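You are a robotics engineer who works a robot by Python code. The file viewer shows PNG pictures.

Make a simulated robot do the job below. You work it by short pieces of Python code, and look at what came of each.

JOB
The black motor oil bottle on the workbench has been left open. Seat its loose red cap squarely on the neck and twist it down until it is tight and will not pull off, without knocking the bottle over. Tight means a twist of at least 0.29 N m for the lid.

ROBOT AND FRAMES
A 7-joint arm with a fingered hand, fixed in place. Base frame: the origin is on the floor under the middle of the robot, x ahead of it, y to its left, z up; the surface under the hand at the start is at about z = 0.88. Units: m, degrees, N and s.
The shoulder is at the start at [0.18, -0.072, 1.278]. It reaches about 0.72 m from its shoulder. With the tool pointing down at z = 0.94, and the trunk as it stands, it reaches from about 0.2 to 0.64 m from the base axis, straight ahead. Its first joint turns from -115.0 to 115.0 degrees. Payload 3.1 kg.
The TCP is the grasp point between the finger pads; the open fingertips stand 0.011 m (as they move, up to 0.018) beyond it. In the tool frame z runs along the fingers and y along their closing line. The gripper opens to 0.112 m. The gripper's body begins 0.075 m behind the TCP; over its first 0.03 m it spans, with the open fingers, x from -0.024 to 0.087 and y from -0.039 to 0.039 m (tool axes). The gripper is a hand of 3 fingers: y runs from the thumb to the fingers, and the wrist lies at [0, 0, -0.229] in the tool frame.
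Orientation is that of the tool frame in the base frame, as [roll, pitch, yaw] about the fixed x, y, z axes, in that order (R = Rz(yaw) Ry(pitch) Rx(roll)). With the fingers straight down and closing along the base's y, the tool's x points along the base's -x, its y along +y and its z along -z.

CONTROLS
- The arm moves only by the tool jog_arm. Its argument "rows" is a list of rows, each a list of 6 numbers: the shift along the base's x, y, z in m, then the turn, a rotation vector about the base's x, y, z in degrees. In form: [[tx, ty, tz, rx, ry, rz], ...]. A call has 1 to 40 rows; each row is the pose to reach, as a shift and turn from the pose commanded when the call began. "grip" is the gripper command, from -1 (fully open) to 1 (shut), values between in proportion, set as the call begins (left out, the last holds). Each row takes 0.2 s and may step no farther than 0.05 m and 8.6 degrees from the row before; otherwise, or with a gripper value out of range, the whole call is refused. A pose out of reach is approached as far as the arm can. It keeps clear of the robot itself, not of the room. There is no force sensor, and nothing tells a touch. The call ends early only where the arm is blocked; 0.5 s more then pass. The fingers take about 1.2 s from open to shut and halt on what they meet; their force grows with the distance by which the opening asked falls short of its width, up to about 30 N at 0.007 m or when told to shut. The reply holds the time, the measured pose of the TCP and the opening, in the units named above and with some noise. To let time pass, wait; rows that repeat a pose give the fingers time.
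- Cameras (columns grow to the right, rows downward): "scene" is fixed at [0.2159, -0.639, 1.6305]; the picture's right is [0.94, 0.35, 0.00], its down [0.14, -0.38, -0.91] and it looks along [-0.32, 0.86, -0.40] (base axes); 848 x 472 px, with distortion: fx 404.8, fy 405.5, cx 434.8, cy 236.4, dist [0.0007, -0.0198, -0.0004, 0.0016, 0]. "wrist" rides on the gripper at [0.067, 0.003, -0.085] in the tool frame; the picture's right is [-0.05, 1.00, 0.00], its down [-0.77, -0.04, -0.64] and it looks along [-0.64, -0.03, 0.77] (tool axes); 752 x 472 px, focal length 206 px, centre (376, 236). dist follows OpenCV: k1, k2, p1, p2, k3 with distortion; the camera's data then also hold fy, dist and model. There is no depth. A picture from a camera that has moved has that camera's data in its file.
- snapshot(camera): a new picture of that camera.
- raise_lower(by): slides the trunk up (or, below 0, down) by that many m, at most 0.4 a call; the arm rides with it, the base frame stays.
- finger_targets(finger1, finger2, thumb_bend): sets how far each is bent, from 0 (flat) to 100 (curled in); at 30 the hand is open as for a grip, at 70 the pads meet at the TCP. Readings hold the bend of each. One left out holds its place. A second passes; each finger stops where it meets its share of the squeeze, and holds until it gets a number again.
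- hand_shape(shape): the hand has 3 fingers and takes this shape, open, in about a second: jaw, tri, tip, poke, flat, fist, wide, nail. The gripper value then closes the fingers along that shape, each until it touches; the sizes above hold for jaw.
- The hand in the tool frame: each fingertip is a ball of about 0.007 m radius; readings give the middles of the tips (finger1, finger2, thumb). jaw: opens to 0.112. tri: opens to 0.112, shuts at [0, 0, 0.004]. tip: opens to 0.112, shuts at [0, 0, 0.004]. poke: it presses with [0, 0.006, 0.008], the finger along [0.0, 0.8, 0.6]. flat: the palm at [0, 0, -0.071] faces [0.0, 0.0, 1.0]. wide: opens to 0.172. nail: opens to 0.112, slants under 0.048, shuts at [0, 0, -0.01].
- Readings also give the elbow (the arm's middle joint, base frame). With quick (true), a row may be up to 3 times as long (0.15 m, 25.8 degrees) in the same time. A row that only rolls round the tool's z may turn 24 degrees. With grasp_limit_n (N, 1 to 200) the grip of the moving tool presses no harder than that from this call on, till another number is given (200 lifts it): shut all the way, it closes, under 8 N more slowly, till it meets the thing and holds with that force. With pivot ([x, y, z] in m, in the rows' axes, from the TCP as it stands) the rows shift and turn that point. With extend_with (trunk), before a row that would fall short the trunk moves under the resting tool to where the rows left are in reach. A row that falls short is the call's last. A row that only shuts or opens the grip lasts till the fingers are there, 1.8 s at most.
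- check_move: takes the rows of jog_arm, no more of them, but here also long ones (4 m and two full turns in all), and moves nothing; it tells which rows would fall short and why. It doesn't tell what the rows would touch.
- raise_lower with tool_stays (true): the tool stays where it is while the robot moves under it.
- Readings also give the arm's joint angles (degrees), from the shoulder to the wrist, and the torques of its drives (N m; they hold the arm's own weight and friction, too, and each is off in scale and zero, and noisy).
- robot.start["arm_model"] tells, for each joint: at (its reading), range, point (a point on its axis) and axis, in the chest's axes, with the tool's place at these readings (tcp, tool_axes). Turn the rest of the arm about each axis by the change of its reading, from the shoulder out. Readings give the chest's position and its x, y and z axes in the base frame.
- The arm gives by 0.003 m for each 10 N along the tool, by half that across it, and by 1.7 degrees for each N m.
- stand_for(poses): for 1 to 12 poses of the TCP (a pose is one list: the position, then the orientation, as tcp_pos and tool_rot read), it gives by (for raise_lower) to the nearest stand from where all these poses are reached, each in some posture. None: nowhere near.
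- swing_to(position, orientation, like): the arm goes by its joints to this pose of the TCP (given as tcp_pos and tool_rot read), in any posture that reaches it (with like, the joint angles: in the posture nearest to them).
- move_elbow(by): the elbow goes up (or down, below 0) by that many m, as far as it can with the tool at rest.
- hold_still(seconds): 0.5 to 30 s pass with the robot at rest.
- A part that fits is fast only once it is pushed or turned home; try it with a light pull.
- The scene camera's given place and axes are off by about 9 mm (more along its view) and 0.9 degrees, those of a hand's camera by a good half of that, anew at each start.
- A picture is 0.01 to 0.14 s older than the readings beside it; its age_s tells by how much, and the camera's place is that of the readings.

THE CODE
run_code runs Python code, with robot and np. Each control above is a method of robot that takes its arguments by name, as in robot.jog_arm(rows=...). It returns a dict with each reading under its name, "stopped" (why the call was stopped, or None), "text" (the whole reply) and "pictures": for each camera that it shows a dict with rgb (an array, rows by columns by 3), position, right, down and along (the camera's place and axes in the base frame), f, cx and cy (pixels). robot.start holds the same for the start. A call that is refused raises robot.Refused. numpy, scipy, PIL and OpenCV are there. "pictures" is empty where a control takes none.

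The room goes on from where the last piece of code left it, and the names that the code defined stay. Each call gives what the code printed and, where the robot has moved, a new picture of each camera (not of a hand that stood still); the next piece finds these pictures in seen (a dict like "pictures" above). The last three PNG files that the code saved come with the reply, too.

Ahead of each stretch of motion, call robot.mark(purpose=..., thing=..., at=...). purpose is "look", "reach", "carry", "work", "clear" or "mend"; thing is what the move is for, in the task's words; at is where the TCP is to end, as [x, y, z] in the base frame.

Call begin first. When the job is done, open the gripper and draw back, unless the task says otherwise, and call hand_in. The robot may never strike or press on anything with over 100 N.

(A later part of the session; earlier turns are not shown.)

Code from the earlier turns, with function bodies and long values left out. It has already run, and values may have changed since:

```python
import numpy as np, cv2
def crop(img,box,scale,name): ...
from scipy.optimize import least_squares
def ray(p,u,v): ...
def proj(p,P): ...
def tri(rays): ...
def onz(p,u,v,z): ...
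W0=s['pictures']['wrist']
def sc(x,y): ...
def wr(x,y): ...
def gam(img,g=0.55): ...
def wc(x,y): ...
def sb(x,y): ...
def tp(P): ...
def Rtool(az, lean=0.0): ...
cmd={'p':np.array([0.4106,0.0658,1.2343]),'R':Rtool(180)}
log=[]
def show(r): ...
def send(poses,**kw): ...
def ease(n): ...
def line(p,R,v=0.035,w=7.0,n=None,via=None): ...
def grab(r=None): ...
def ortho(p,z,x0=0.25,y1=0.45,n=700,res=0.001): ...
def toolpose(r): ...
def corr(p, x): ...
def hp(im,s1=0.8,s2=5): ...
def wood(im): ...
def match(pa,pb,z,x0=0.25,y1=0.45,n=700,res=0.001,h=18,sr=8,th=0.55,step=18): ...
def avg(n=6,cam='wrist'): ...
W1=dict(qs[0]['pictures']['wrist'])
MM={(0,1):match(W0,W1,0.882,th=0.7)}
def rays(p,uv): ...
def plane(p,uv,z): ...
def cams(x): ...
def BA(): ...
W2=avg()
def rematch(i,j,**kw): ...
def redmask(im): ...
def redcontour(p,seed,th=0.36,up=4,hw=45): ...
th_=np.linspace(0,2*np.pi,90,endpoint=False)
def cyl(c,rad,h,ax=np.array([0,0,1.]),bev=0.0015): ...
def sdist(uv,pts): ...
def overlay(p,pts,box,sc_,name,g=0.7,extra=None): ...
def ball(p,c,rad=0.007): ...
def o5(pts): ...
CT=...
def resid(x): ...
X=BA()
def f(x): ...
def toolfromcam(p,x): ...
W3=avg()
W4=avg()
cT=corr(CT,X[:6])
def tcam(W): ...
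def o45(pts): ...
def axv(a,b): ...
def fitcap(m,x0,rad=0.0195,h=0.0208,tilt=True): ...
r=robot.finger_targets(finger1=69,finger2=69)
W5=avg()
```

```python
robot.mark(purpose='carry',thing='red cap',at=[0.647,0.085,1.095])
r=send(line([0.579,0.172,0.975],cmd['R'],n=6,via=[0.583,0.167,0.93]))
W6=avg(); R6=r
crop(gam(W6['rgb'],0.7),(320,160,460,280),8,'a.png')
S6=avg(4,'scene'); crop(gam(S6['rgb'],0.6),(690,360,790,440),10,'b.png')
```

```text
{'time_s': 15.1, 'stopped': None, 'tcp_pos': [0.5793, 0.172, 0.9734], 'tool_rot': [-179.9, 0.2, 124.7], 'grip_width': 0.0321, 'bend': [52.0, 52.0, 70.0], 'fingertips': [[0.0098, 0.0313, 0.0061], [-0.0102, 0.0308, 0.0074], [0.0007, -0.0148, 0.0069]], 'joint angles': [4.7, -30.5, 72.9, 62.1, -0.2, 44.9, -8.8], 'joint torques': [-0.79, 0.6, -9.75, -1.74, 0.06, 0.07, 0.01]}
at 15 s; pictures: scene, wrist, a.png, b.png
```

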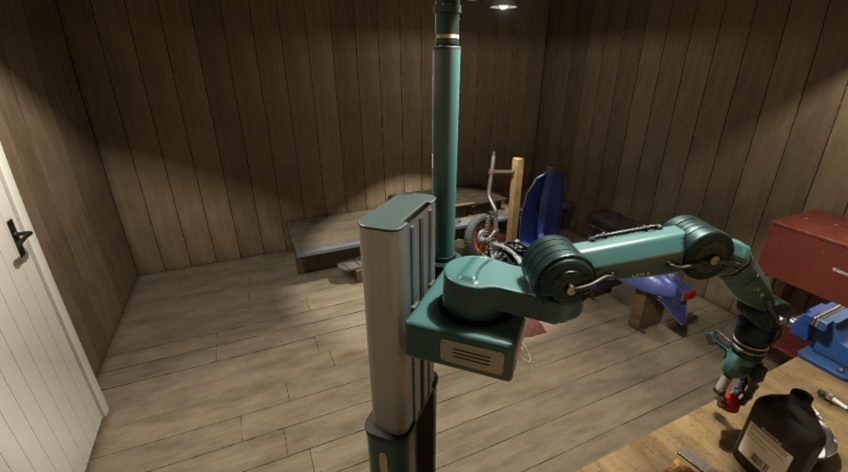

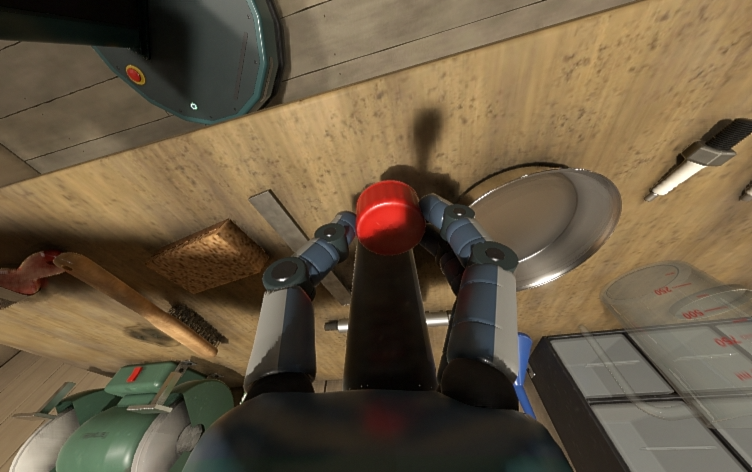

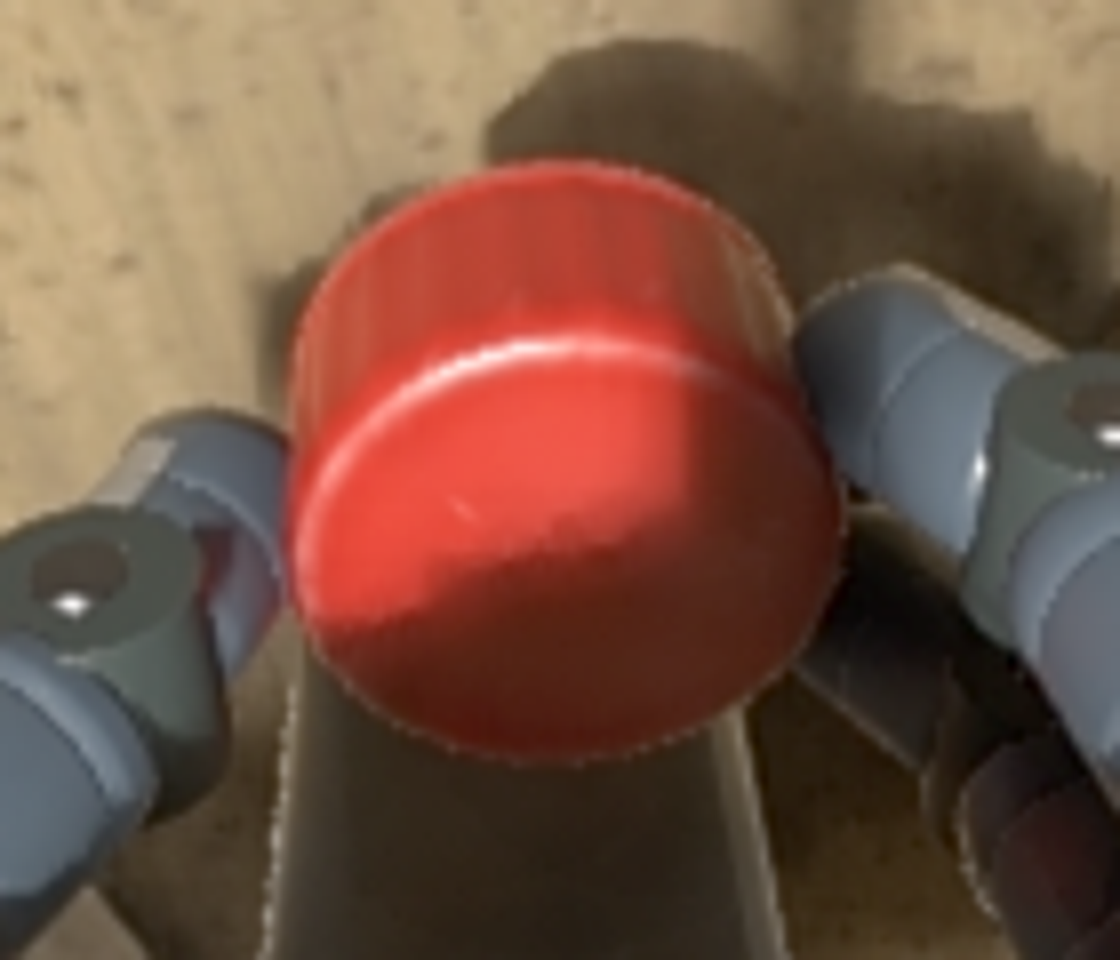

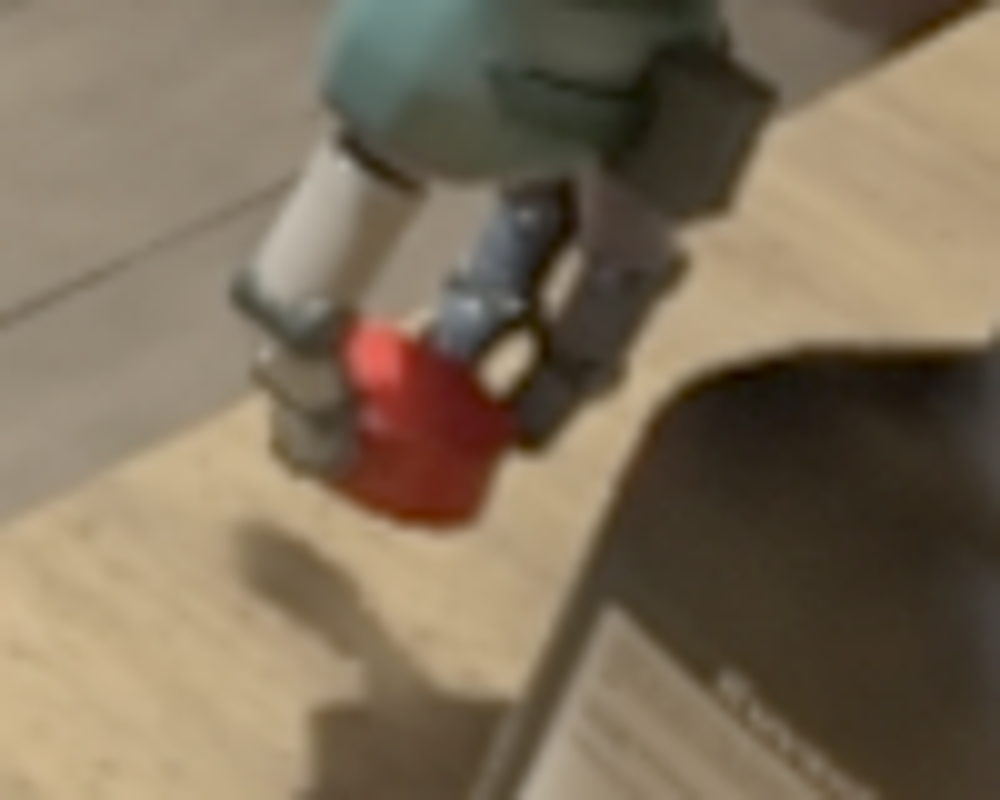

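```python
from scipy.ndimage import map_coordinates
def hullpts(uv,n=72):
    H=uv[cv2.convexHull(uv.astype(np.float32),returnPoints=False)[:,0]]; H=np.vstack([H,H[:1]])
    L=np.r_[0,np.cumsum(np.linalg.norm(np.diff(H,axis=0),axis=1))]; t=np.linspace(0,L[-1],n,endpoint=False)
    P=np.stack([np.interp(t,L,H[:,0]),np.interp(t,L,H[:,1])],1); T=np.roll(P,-1,0)-np.roll(P,1,0)
    N=np.stack([T[:,1],-T[:,0]],1);N/=np.linalg.norm(N,axis=1)[:,None]
    if ((P-P.mean(0))*N).sum()<0:N=-N
    return P,N
def samp(img,P): return map_coordinates(img,[P[...,1],P[...,0]],order=3)
def capedges(W,uv,rng=3):
    f=W['rgb'].astype(float); red=(f[...,0]-f[...,1])/(f[...,0]+f[...,1]+15)
    P,N=hullpts(uv); o=np.arange(-rng-1,rng+1.01,0.1); out=[]
    for p,n in zip(P,N):
        v=samp(red,p+o[:,None]*n); g=v[:-10]-v[10:]; k=g.argmax()
        if g[k]>0.08 and 0<k<len(g)-1: out.append(p+o[k+5]*n)
    return np.array(out)
def ringpts(c,rad,ax,ang):
    e1=np.array([1.,0,0])-ax*ax[0];e1/=np.linalg.norm(e1);e2=np.cross(e1,ax)
    return c+rad*(np.outer(np.cos(ang),e1)+np.outer(np.sin(ang),e2))
def hl(W,x,rng=4):
    ang=np.radians(np.arange(-85,30,5)); uv=proj(cT,ringpts(x[:3],0.018,axv(*x[3:5]),ang)); c=proj(cT,x[:3])[0]
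    g=W['rgb'][...,1].astype(float); o=np.arange(-rng,rng+.01,0.1); out=[]
    for p in uv:
        n=(p-c)/np.linalg.norm(p-c); v=samp(g,p+o[:,None]*n); k=v.argmax()
        if 0<k<len(v)-1 and v[k]>np.median(v)+8: out.append(p+o[k]*n)
    return np.array(out)
def ringd(p,c,rad,ax,uv):
    d=rays(p,uv); P=p['position']+d*(((c-p['position'])@ax)/(d@ax))[:,None]
    return (np.linalg.norm(P-c,axis=1)-rad)*206.5/np.linalg.norm(c-p['position'])
def obs(W,x):
    return capedges(W,proj(cT,cyl(x[:3],CM[0],CM[1],axv(*x[3:5]),CM[2]))),hl(W,x)
CM=np.array([0.0195,0.0208,0.0015,0.018])
def capres(x,cm,o):
    ax=axv(*x[3:5]); return np.r_[sdist(proj(cT,cyl(x[:3],cm[0],cm[1],ax,cm[2])),o[0]),ringd(cT,x[:3]-ax*0.0004,cm[3],ax,o[1])]
x2=np.array([-0.0071,0.0006,0.037,0,0]);x3=np.array([0.0010,0.0004,-0.0045,0,0])
for it in range(2):
    o2,o3=obs(W2,x2),obs(W3,x3)
    def f(z): return np.r_[capres(np.r_[z[:3],0,0],z[6:],o2),capres(np.r_[z[3:6],0,0],z[6:],o3),(z[2]-z[5]-0.0410)/0.0002,(z[8]-0.0015)/0.0005,(z[2]+z[7]-0.058)/0.0005]
    ft=least_squares(f,np.r_[x2[:3],x3[:3],CM],x_scale=0.001,loss='soft_l1',f_scale=0.3); x2[:3]=ft.x[:3];x3[:3]=ft.x[3:6];CM=ft.x[6:]
    print(ft.x.round(4),np.median(abs(ft.fun)),len(o2[0]),len(o2[1]),len(o3[0]),len(o3[1]))
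def capinhand(W,x):
    x=np.array(x,float)
    for it in range(3):
        o=obs(W,x); ft=least_squares(lambda z:capres(z,CM,o),x,x_scale=[.001]*3+[.02]*2,loss='soft_l1',f_scale=0.3); x=ft.x
    print('top',x[:3].round(4),'tilt',np.degrees(x[3:]).round(1),'bottom',(x[:3]-axv(*x[3:])*CM[1]).round(4),np.median(abs(ft.fun)).round(2),len(o[0]),len(o[1])); return x
capinhand(W3,x3);capinhand(W4,[0,-0.015,-0.004,0,0]);capinhand(W5,[0.002,0.008,-0.003,0,0])
x6=capinhand(W6,[0.002,0.008,-0.003,0,0])
overlay(tcam(W6),[cyl(x6[:3],CM[0],CM[1],axv(*x6[3:]),CM[2]),ringpts(x6[:3],CM[3],axv(*x6[3:]),th_)],(320,160,460,280),8,'a.png')
```

```text
[-0.0073  0.0005  0.0352  0.0008  0.     -0.0057  0.0193  0.023   0.0013
  0.0181] 0.2666315404884487 71 22 69 21
[-0.0071  0.0004  0.0353  0.001  -0.     -0.0057  0.0192  0.0228  0.0007
  0.0179] 0.3384352755157633 72 20 71 22
top [ 0.0009 -0.0001 -0.0054] tilt [-0.1 -0.3] bottom [0.0009 0.0001 0.0174] 0.45 71 21
top [-0.0007 -0.015  -0.0039] tilt [-1.   0.7] bottom [-0.0003 -0.0153  0.0189] 0.35 66 23
top [ 0.0002  0.0081 -0.0028] tilt [-0.4  0.8] bottom [0.0003 0.0078 0.02  ] 0.38 68 23
top [-0.0007  0.0089 -0.0002] tilt [-2.2  0.8] bottom [0.0002 0.0086 0.0226] 0.39 68 23
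at 15 s; pictures: a.png
```

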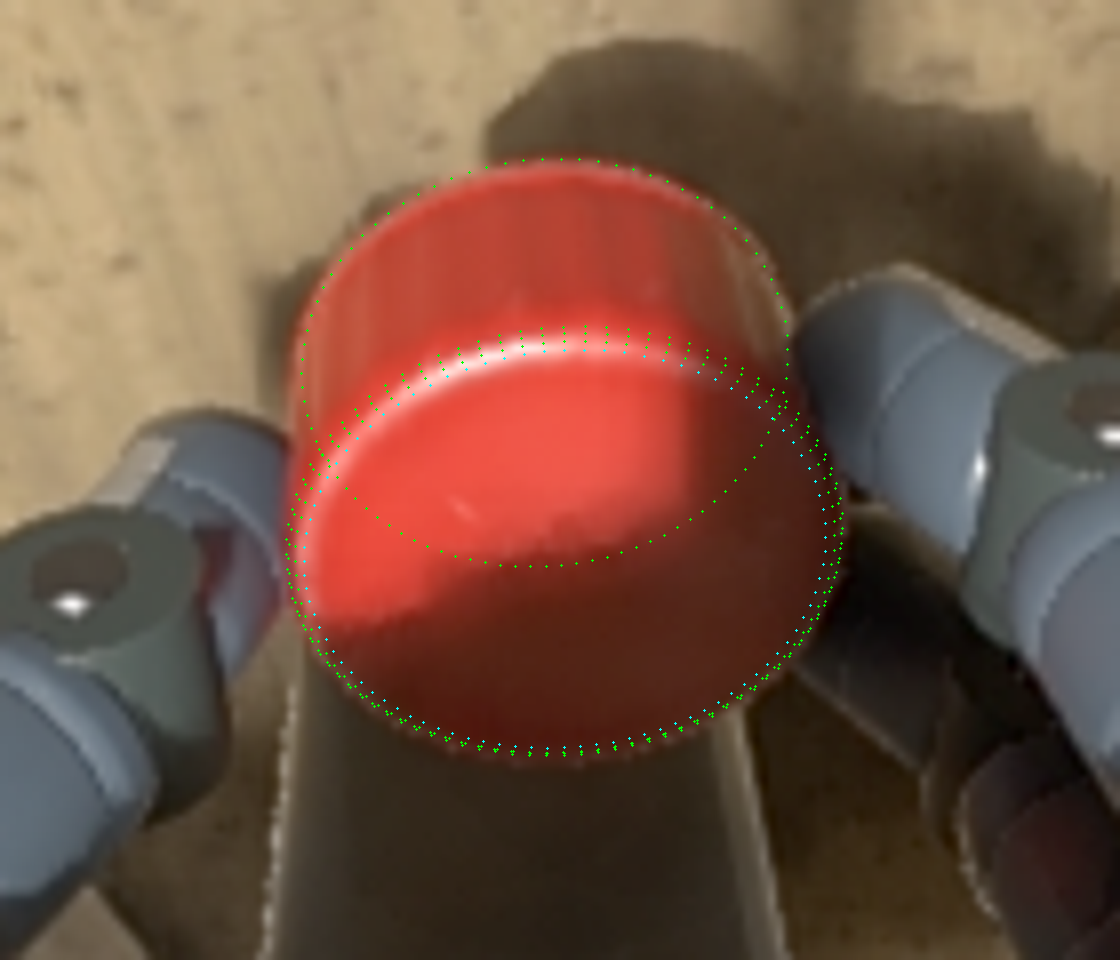

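```python
def rowsof(poses): return [list(map(float,p-cmd['p']))+list(map(float,(R*cmd['R'].inv()).as_rotvec(degrees=True))) for p,R in poses]
P=line([0.630,0.108,1.145],Rtool(266),w=8.3,via=[0.562,0.185,1.17])
print(len(P)); ck=robot.check_move(rows=rowsof(P)); print(ck['text'])
if 'every row' in ck['text']:
    r=send(P); print(r['text'])
    W7=avg(); R7=r
    crop(gam(W7['rgb'],0.6),(290,110,460,280),6,'a.png')
    S7=avg(4,'scene'); crop(gam(S7['rgb'],0.6),(740,300,848,420),8,'b.png')
```

```text
23
every row is in reach
fingertips at the last pose, as now bent (base frame): [[0.597, 0.1, 1.139], [0.598, 0.12, 1.139], [0.643, 0.107, 1.139]]
{'time_s': 20.4, 'stopped': None, 'tcp_pos': [0.6277, 0.108, 1.1449], 'tool_rot': [179.9, 0.1, -94.0], 'grip_width': 0.032, 'bend': [52.0, 52.0, 70.0], 'fingertips': [[0.0098, 0.0313, 0.0061], [-0.0102, 0.0308, 0.0074], [0.0007, -0.0148, 0.0069]], 'joint angles': [10.8, -27.9, 59.2, 44.3, 0.1, 76.4, -158.9], 'joint torques': [0.27, 0.22, -10.16, -1.82, 0.02, 0.0, 0.03]}
time_s: 20.4
tcp_pos: [0.6277, 0.108, 1.1449]
tool_rot: [179.9, 0.1, -94.0]
grip_width: 0.032
shape: fingers
bend: [52.0, 52.0, 70.0]
fingertips: [[0.0098, 0.0313, 0.0061], [-0.0102, 0.0308, 0.0074], [0.0007, -0.0148, 0.0069]]
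joint angles: [10.8, -27.9, 59.2, 44.3, 0.1, 76.4, -158.9]
joint torques: [0.27, 0.22, -10.16, -1.82, 0.02, 0.0, 0.03]
elbow: [0.4062, 0.0358, 1.3968]
joints allow a turn about the tool's z of: [340.0, -10.0]
trunk travel left (down, up): [-0.881, 0.109]
chest position: [0.0021, 0.0014, 1.3045]
chest axes: [[1.0, 0.0, -0.0022], [0.0, 1.0, -0.0013], [0.0022, 0.0013, 1.0]]
at 20 s; pictures: scene, wrist, a.png, b.png
```

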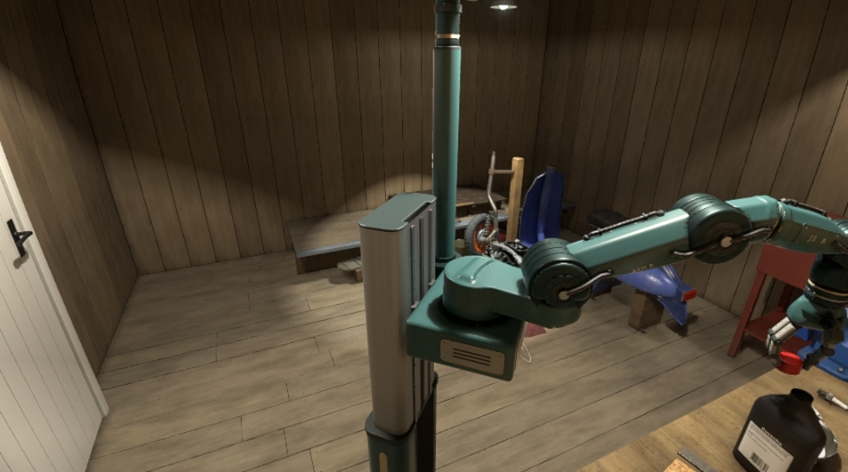

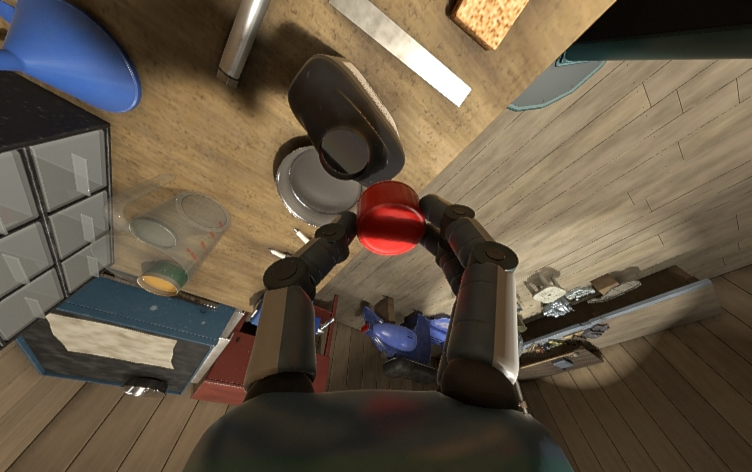

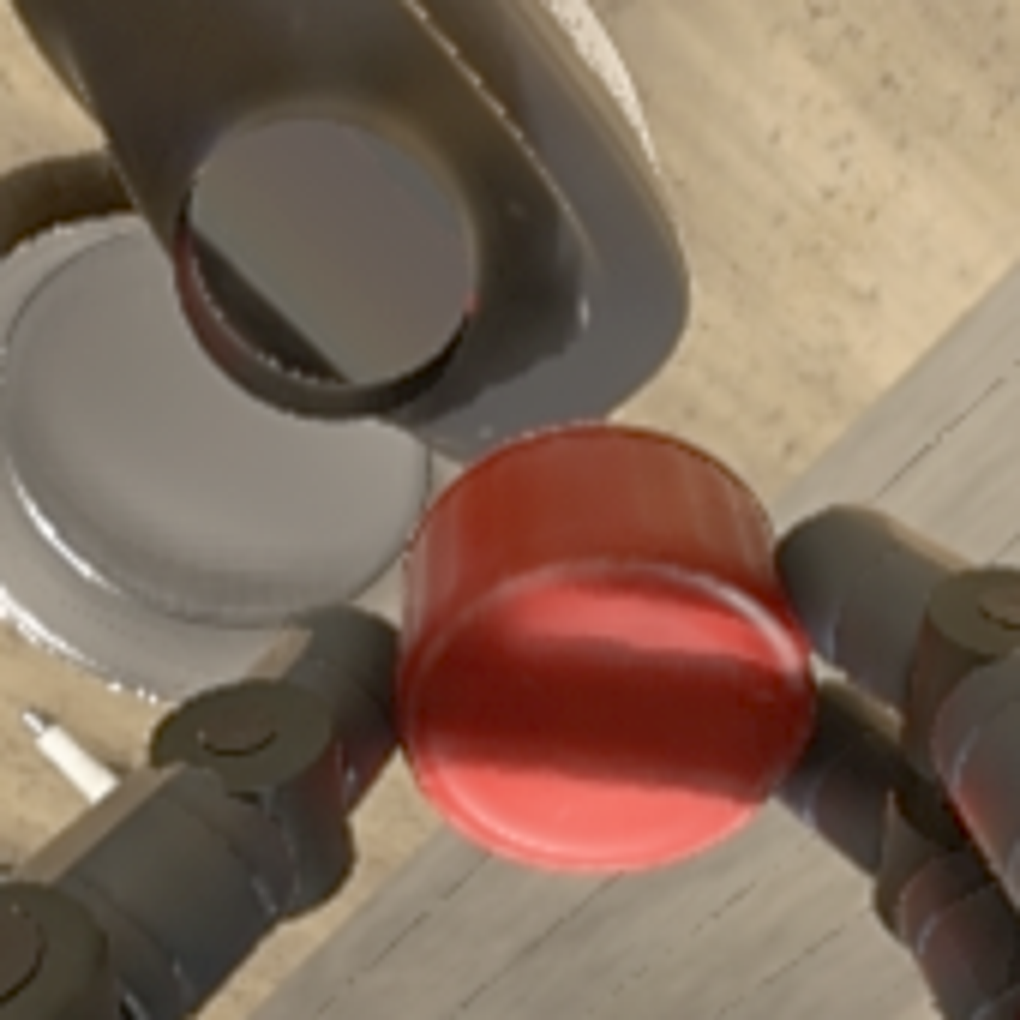

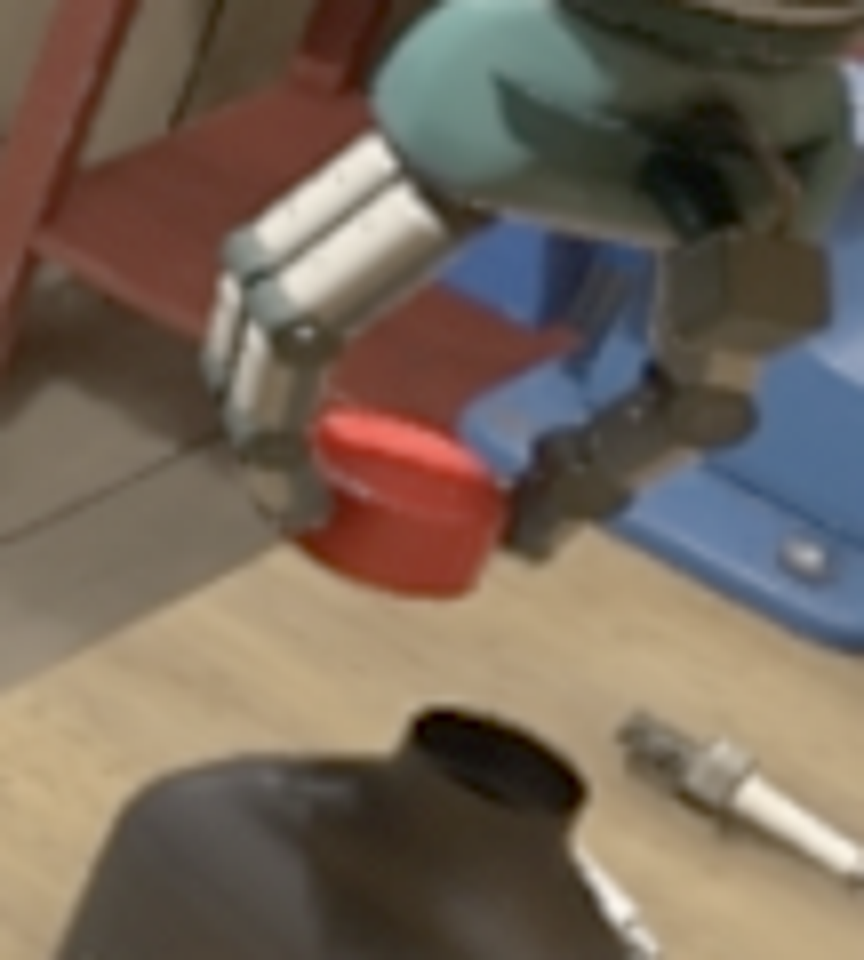

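```python
V=[W0,W1,W2,W7,W6]
C=cams(np.r_[X[:25],np.zeros(12)])
for i,j in [(0,3),(1,3),(2,3),(1,4),(3,4)]: rematch(i,j,th=0.7,h=15,step=15)
MM={k:v for k,v in MM.items() if len(v)>0}
X=BA();C=cams(X);cT=corr(CT,X[:6])
for i in range(len(V)):
    t,R=toolfromcam(C[i],X); print(i,t.round(4),R.as_euler('xyz',degrees=True).round(2))
crop(gam(W7['rgb'],0.45),(310,115,385,190),13,'a.png')
crop(gam(W1['rgb'],0.45),(372,305,427,345),18,'b.png')
```

```text
0 3 69
1 3 78
2 3 34
1 4 144
3 4 75
mount mm [ 1.4  0.3 -5.3] [0.5 0.4 0.8] deg [-0.35 -0.02  0.15] [0.06 0.15 0.17] z 0.8811 0.0009 rms 0.35586758930524165
 view 0 [-0.4 -0.1 -0. ] [-0.07  0.09  0.08]
 view 1 [ 1.3  0.2 -0. ] [0.02 0.02 0.02]
 view 2 [ 0.1 -0.   0.3] [ 0.02 -0.02  0.01]
 view 3 [ 0.3 -0.1  0.2] [-0.06 -0.03 -0.12]
 view 4 [-0.3 -0.1 -0.5] [ 0.07 -0.02 -0.  ]
0 [0.4106 0.0678 1.2346] [ 1.7997e+02 -2.0000e-02  1.7997e+02]
1 [0.5582 0.1829 1.101 ] [1.7996e+02 9.0000e-02 1.2471e+02]
2 [0.5824 0.1691 0.9398] [-1.7993e+02  3.0000e-02  1.2467e+02]
3 [0.6279 0.1084 1.1455] [-1.7985e+02  4.0000e-02 -9.4100e+01]
4 [0.5803 0.1723 0.9746] [-1.8000e+02  5.0000e-02  1.2467e+02]
at 20 s; pictures: a.png, b.png
```

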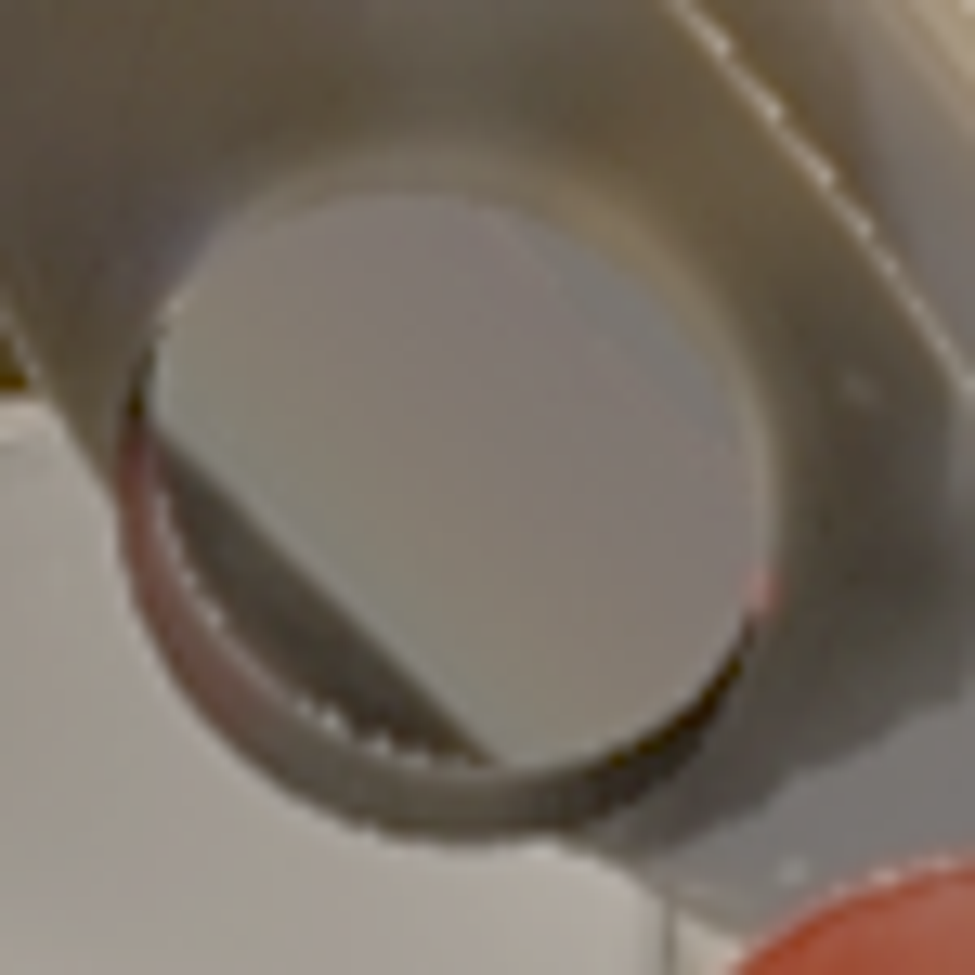

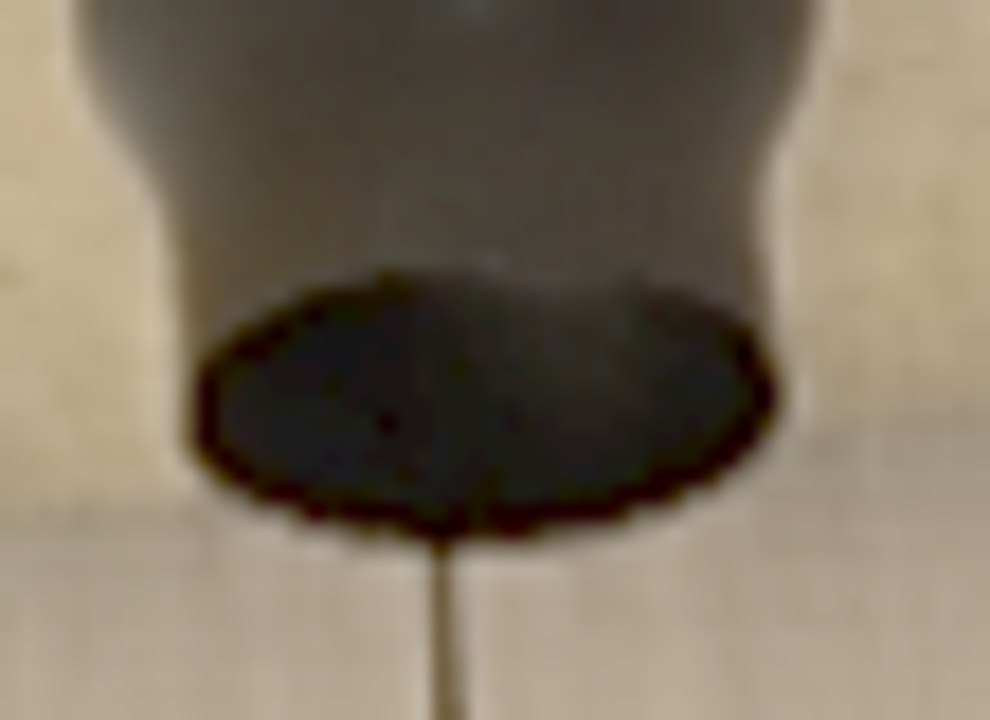

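```python
rim7=np.array([(310+x/13-.5,115+y/13-.5) for x,y in [(115,500),(128,580),(165,665),(230,748),(320,812),(400,838),(470,843),(545,832),(640,790),(705,725),(750,640),(757,480),(725,380),(660,290),(570,225),(480,197),(400,190),(310,205),(230,247),(165,315),(125,400)]])
rim1=np.array([(372+x/18-.5,305+y/18-.5) for x,y in [(187,420),(205,468),(280,512),(380,537),(480,543),(600,525),(700,487),(765,440),(783,395),(755,335),(690,295),(400,270),(300,295),(220,345)]])
rim0=np.array([wc(x,y) for x,y in [(298,825),(315,855),(368,872),(420,855),(439,825),(420,795),(368,783),(318,797)]])
def circ(c,rad): return c+rad*np.stack([np.cos(th_),np.sin(th_),0*th_],1)
def f(x): return np.r_[sdist(proj(C[3],circ(x[:3],x[3])),rim7),sdist(proj(C[1],circ(x[:3],x[3])),rim1),sdist(proj(C[0],circ(x[:3],x[3])),rim0)]
ft=least_squares(f,[0.6466,0.0848,1.0913,0.016],x_scale=0.001,loss='soft_l1',f_scale=0.3); neck=ft.x; print(neck.round(4),ft.fun.round(1))
x7=capinhand(W7,x6); capinhand(W6,x6)
t7,Rr7=toolfromcam(C[3],X); print('neck in tool',Rr7.inv().apply(neck[:3]-t7))
overlay(C[3],[circ(neck[:3],neck[3]),t7+Rr7.apply(cyl(x7[:3],CM[0],CM[1],axv(*x7[3:]),CM[2]))],(290,110,460,280),6,'a.png',0.6)
# scene camera, shifted so that the neck fits, as a second view of the cap
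Sx=dict(S7); obsn=np.array([740+497/8-.5,300+763/8-.5]); print(proj(Sx,neck[:3]),obsn)
dd=obsn-proj(Sx,neck[:3])[0]; Sx['cx']+=dd[0];Sx['cy']+=dd[1]
overlay(Sx,[circ(neck[:3],neck[3]),t7+Rr7.apply(cyl(x7[:3],CM[0],CM[1],axv(*x7[3:]),CM[2]))],(765,340,825,410),14,'b.png',0.6)
```

```text
[0.6462 0.0844 1.0913 0.0169] [-0.  -0.   0.   0.1  0.3  0.1 -0.1 -0.2 -0.1 -0.1  0.2  0.3  0.7  0.8
  0.6  0.1 -0.  -0.  -0.1 -0.1  0.  -1.5 -0.8 -0.6 -0.4 -0.2 -0.1  0.
  0.5  0.6  0.1 -0.3 -0.8 -0.8 -1.2 -0.5 -0.5 -0.  -0.3 -0.5 -0.4 -0.4
 -0.4]
top [-0.0013  0.0093 -0.0006] tilt [-1.5 -0.5] bottom [-0.0007  0.0095  0.0222] 0.26 72 13
top [-0.001   0.0091  0.0001] tilt [-2.5  0.9] bottom [-0.      0.0087  0.0229] 0.36 68 23
neck in tool [ 0.02259611 -0.01987861  0.0541632 ]
[[806.10265369 394.57941096]] [801.625 394.875]
at 20 s; pictures: a.png, b.png
```

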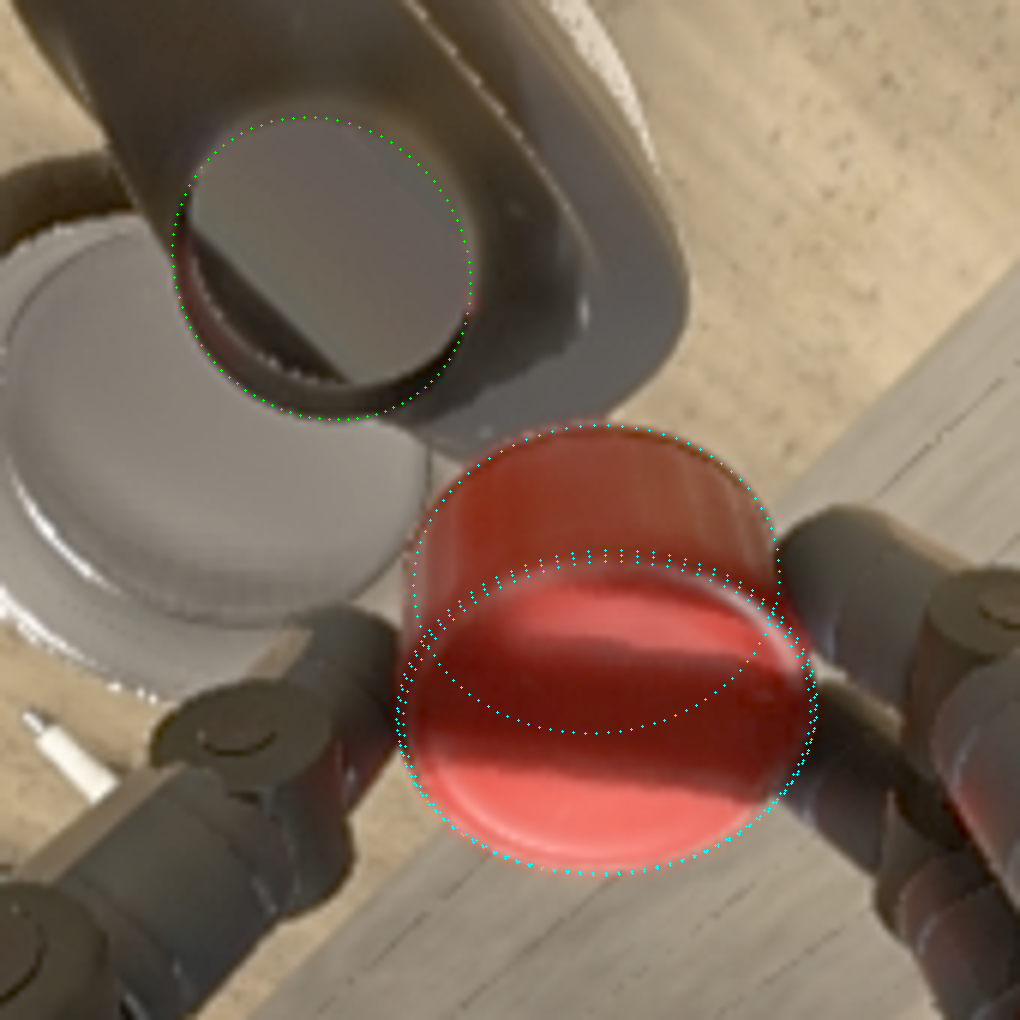

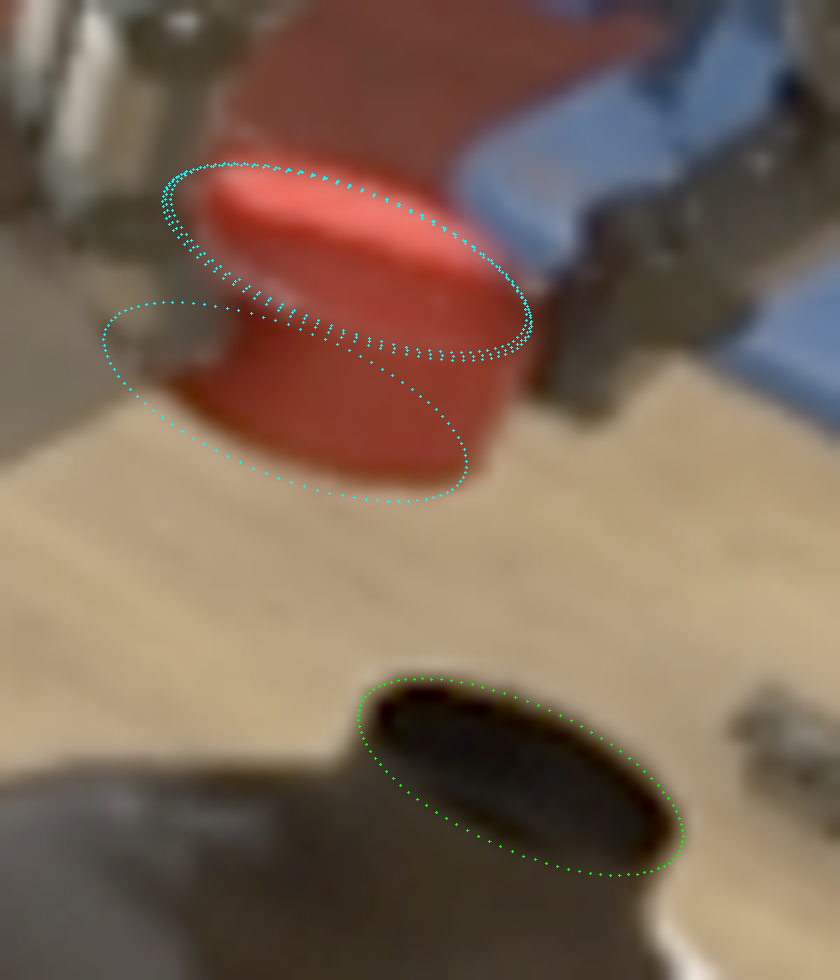

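```python
capT=np.array([-0.0004,0.0088,0.0218])
Rn=Rtool(270); tcp=neck[:3]+[0,0,0.012]-Rn.apply(capT); print(tcp)
tgt=tcp-np.array([-0.0017,0.0004,0.0003])
P=line(tgt,Rn,n=6,via=[tgt[0]-0.003,tgt[1]+0.003,1.142])
ck=robot.check_move(rows=rowsof(P)); print(ck['text'])
if 'every row' in ck['text']:
    r=send(P); print(r['text'])
    W8=avg(); R8=r
    crop(gam(W8['rgb'],0.5),(330,140,450,270),8,'a.png')
    S8=avg(6,'scene'); crop(gam(S8['rgb'],0.6),(775,350,835,415),14,'b.png')
```

```text
[0.65502037 0.08403273 1.12513109]
every row is in reach
fingertips at the last pose, as now bent (base frame): [[0.624, 0.074, 1.119], [0.624, 0.094, 1.119], [0.67, 0.084, 1.119]]
{'time_s': 22.1, 'stopped': None, 'tcp_pos': [0.6573, 0.0838, 1.1245], 'tool_rot': [179.8, 0.1, -90.3], 'grip_width': 0.0318, 'bend': [52.0, 52.0, 70.0], 'fingertips': [[0.0098, 0.0313, 0.0061], [-0.0102, 0.0308, 0.0074], [0.0007, -0.0148, 0.0069]], 'joint angles': [1.9, -12.7, 70.0, 27.7, 0.2, 82.3, -169.0], 'joint torques': [-0.09, -0.23, -10.54, -1.92, -0.06, -0.06, 0.07]}
time_s: 22.1
tcp_pos: [0.6573, 0.0838, 1.1245]
tool_rot: [179.8, 0.1, -90.3]
grip_width: 0.0318
shape: fingers
bend: [52.0, 52.0, 70.0]
fingertips: [[0.0098, 0.0313, 0.0061], [-0.0102, 0.0308, 0.0074], [0.0007, -0.0148, 0.0069]]
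joint angles: [1.9, -12.7, 70.0, 27.7, 0.2, 82.3, -169.0]
joint torques: [-0.09, -0.23, -10.54, -1.92, -0.06, -0.06, 0.07]
elbow: [0.4285, 0.0386, 1.3535]
joints allow a turn about the tool's z of: [340.0, 0.0]
trunk travel left (down, up): [-0.881, 0.109]
chest position: [0.0024, 0.0015, 1.3045]
chest axes: [[1.0, 0.0, -0.0025], [0.0, 1.0, -0.0014], [0.0025, 0.0014, 1.0]]
at 22 s; pictures: scene, wrist, a.png, b.png
```

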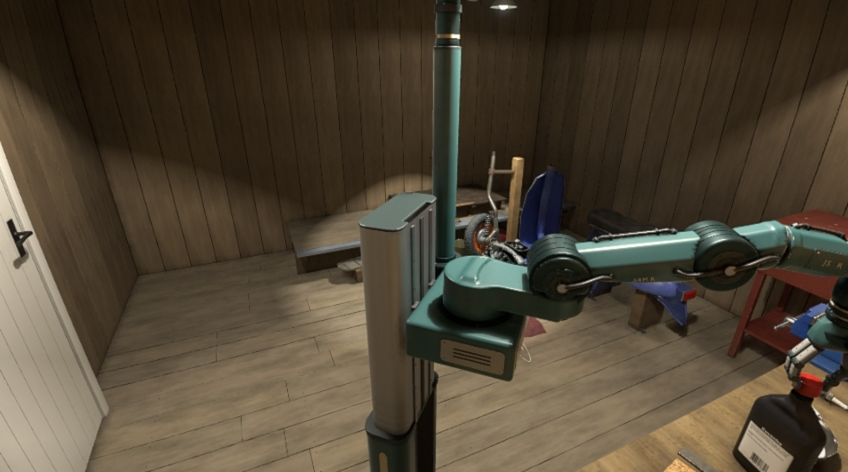

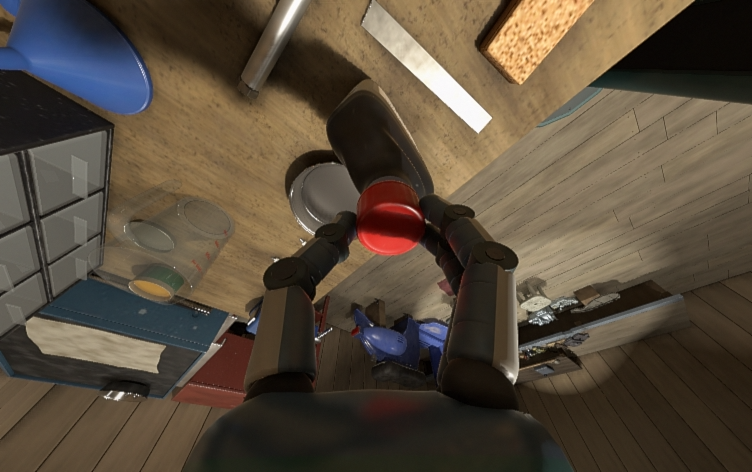

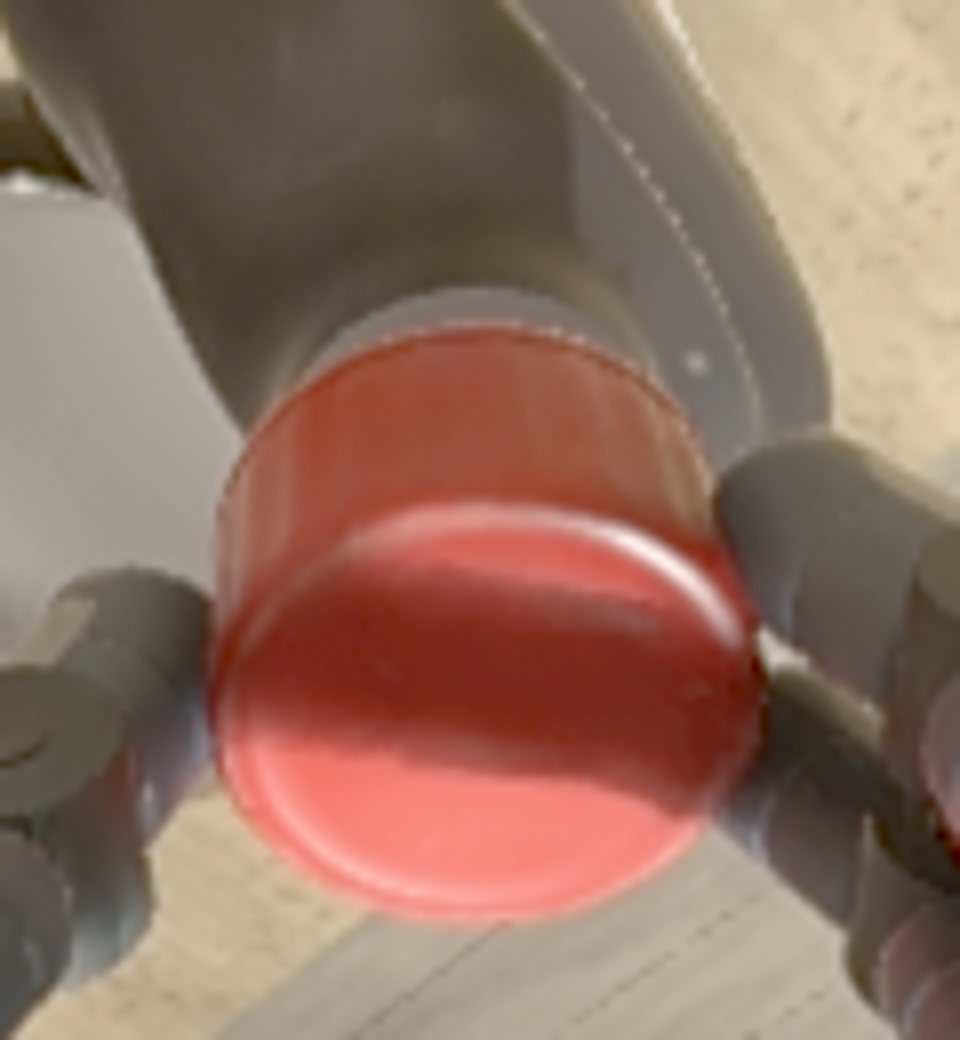

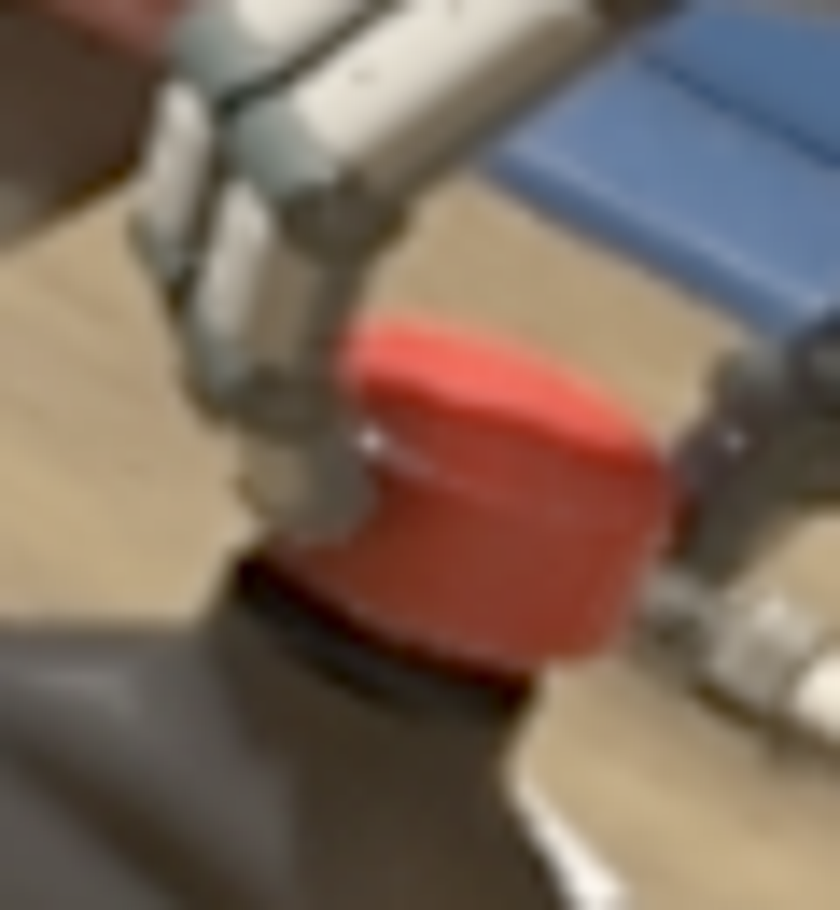

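```python
V=[W0,W1,W2,W7,W6,W8]
C=cams(np.r_[X[:37],np.zeros(6)])
for i,j in [(3,5),(1,5),(0,5)]: rematch(i,j,th=0.7,h=15,step=15)
MM={k:v for k,v in MM.items() if len(v)>0}
X=BA();C=cams(X);cT=corr(CT,X[:6])
neck=least_squares(f,neck,x_scale=0.001,loss='soft_l1',f_scale=0.3).x
t8,Rr8=toolfromcam(C[5],X); print(t8,Rr8.as_euler('xyz',degrees=True),neck)
nt=Rr8.inv().apply(neck[:3]-t8); print('neck in tool (BA)',nt)
o8=lambda pts:np.array([(330+x/8-.5,140+y/8-.5) for x,y in pts])
arc=o8([(325,348),(360,319),(410,296),(480,286),(540,294),(590,317),(630,350)])
g=least_squares(lambda z:sdist(proj(cT,circ(np.r_[z,nt[2]],neck[3]-0.0002)),arc),nt[:2],x_scale=0.001); print('neck in tool (arc)',g.x,g.fun.round(2))
sil=o8([(245,440),(222,500),(214,570),(212,700),(228,778),(290,862),(380,912),(480,925),(580,905),(670,858),(735,780),(765,690),(752,615),(715,475),(680,405),(620,360),(550,332),(480,324),(400,334),(320,368),(275,405)])
ring=o8([(360,535),(410,515),(480,509),(550,514),(610,532),(670,565),(715,610),(742,650)])
g=least_squares(lambda z:capres(z,CM,(sil,ring)),x7,x_scale=[.001]*3+[.02]*2); x8=g.x; print(x8[:3],np.degrees(x8[3:]),x8[:3]-axv(*x8[3:])*CM[1],g.fun.round(1))
overlay(C[5],[circ(neck[:3],neck[3]),t8+Rr8.apply(cyl(x8[:3],CM[0],CM[1],axv(*x8[3:]),CM[2]))],(330,140,450,270),8,'a.png',0.5)
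Sx['rgb']=S8['rgb']
overlay(Sx,[circ(neck[:3],neck[3]),t8+Rr8.apply(cyl(x8[:3],CM[0],CM[1],axv(*x8[3:]),CM[2]))],(775,350,835,415),14,'b.png',0.6)
```

```text
3 5 153
1 5 79
0 5 73
mount mm [ 1.6  0.4 -5. ] [0.5 0.4 0.8] deg [-0.34 -0.08  0.17] [0.05 0.15 0.17] z 0.8809 0.0008 rms 0.7140184232979357
 view 0 [-0.5 -0.1 -0. ] [-0.07  0.12  0.09]
 view 1 [ 1.4  0.3 -0. ] [0.02 0.03 0.03]
 view 2 [ 0.2 -0.   0.3] [0.02 0.   0.02]
 view 3 [ 0.1 -0.1  0.1] [-0.04 -0.02 -0.11]
 view 4 [-0.2 -0.1 -0.5] [0.06 0.   0.01]
 view 5 [0.3 0.1 0.1] [-0.01 -0.14 -0.03]
[0.65650071 0.08350736 1.12548942] [ 1.79915654e+02  5.22654733e-02 -9.04140804e+01] [0.6463     0.08440888 1.09120318 0.0168607 ]
neck in tool (BA) [-0.00079649  0.01015648  0.03430196]
neck in tool (arc) [-0.00057365  0.00977477] [-0.03  0.07  0.02 -0.07  0.01 -0.05  0.07]
[-0.00106312  0.00906667 -0.00030019] [-2.19950367  0.08437691] [-0.00018864  0.00903312  0.02247929] [ 0.7  0.7  0.7 -0.8 -1.2 -0.4  0.5  0.6  0.2 -0.1 -0.7 -0.   0.3  0.8
  0.7 -0.2 -0.4 -0.5 -0.4  0.   0.2  0.3  0.6  0.  -0.2 -0.4 -0.5 -0.4
  0.4]
at 22 s; pictures: a.png, b.png
```

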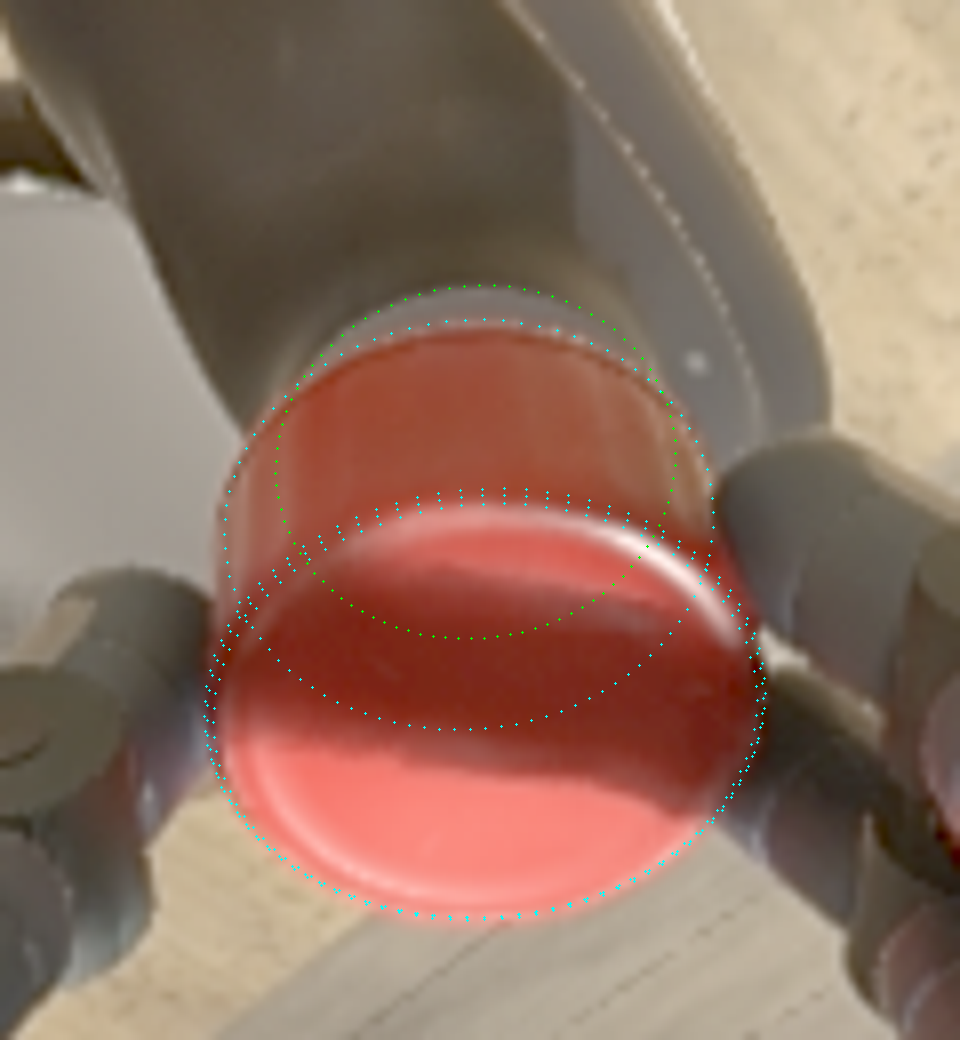

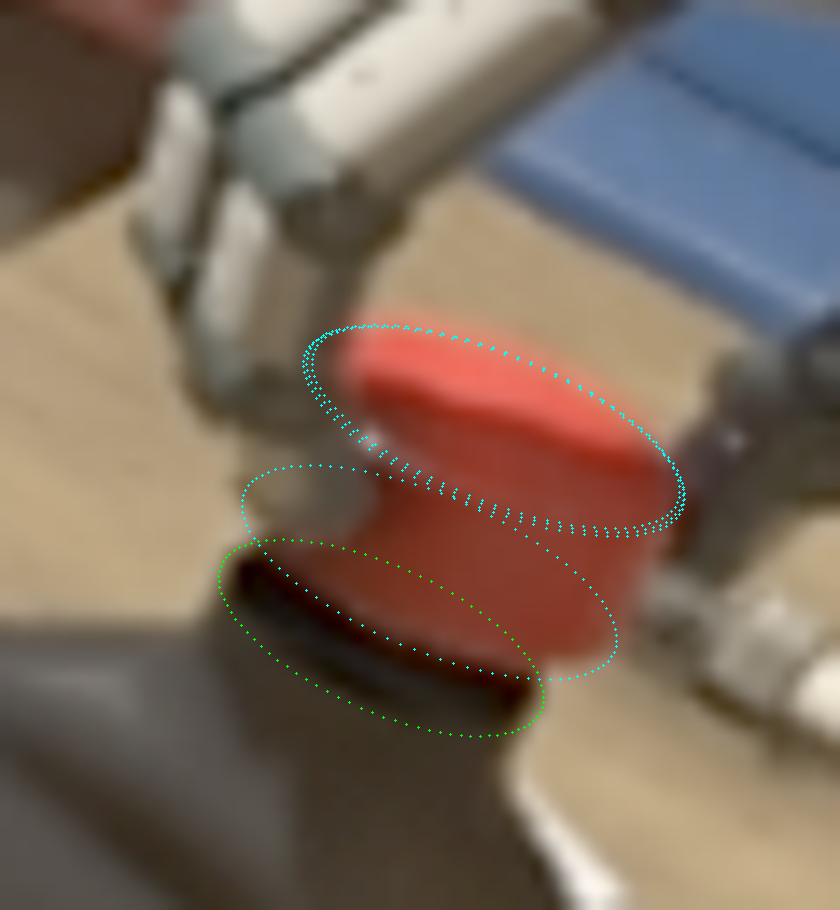

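```python
tgt=cmd['p']+[-0.0011,0.0005,-0.018]
P=line(tgt,cmd['R'],n=6,via=tgt+[0,0,0.013])
r=send(P)
W9=avg(); R9=r
x9=capinhand(W9,x8)
crop(gam(W9['rgb'],0.5),(330,140,450,270),8,'a.png')
S9=avg(6,'scene'); crop(gam(S9['rgb'],0.6),(775,350,835,415),14,'b.png')
```

```text
{'time_s': 23.6, 'stopped': None, 'tcp_pos': [0.6546, 0.0837, 1.1088], 'tool_rot': [179.8, 0.0, -89.7], 'grip_width': 0.0317, 'bend': [52.0, 52.0, 70.0], 'fingertips': [[0.0103, 0.0303, 0.0069], [-0.0102, 0.0308, 0.0074], [0.0007, -0.0148, 0.0069]], 'joint angles': [4.2, -15.8, 70.4, 31.2, 0.1, 78.5, -168.6], 'joint torques': [-1.3, 0.05, -8.9, -1.59, 0.21, 0.34, -0.02]}
top [-0.0015  0.0088 -0.0003] tilt [-1.5 -1.4] bottom [-0.001   0.0094  0.0225] 0.28 70 14
at 24 s; pictures: scene, wrist, a.png, b.png
```

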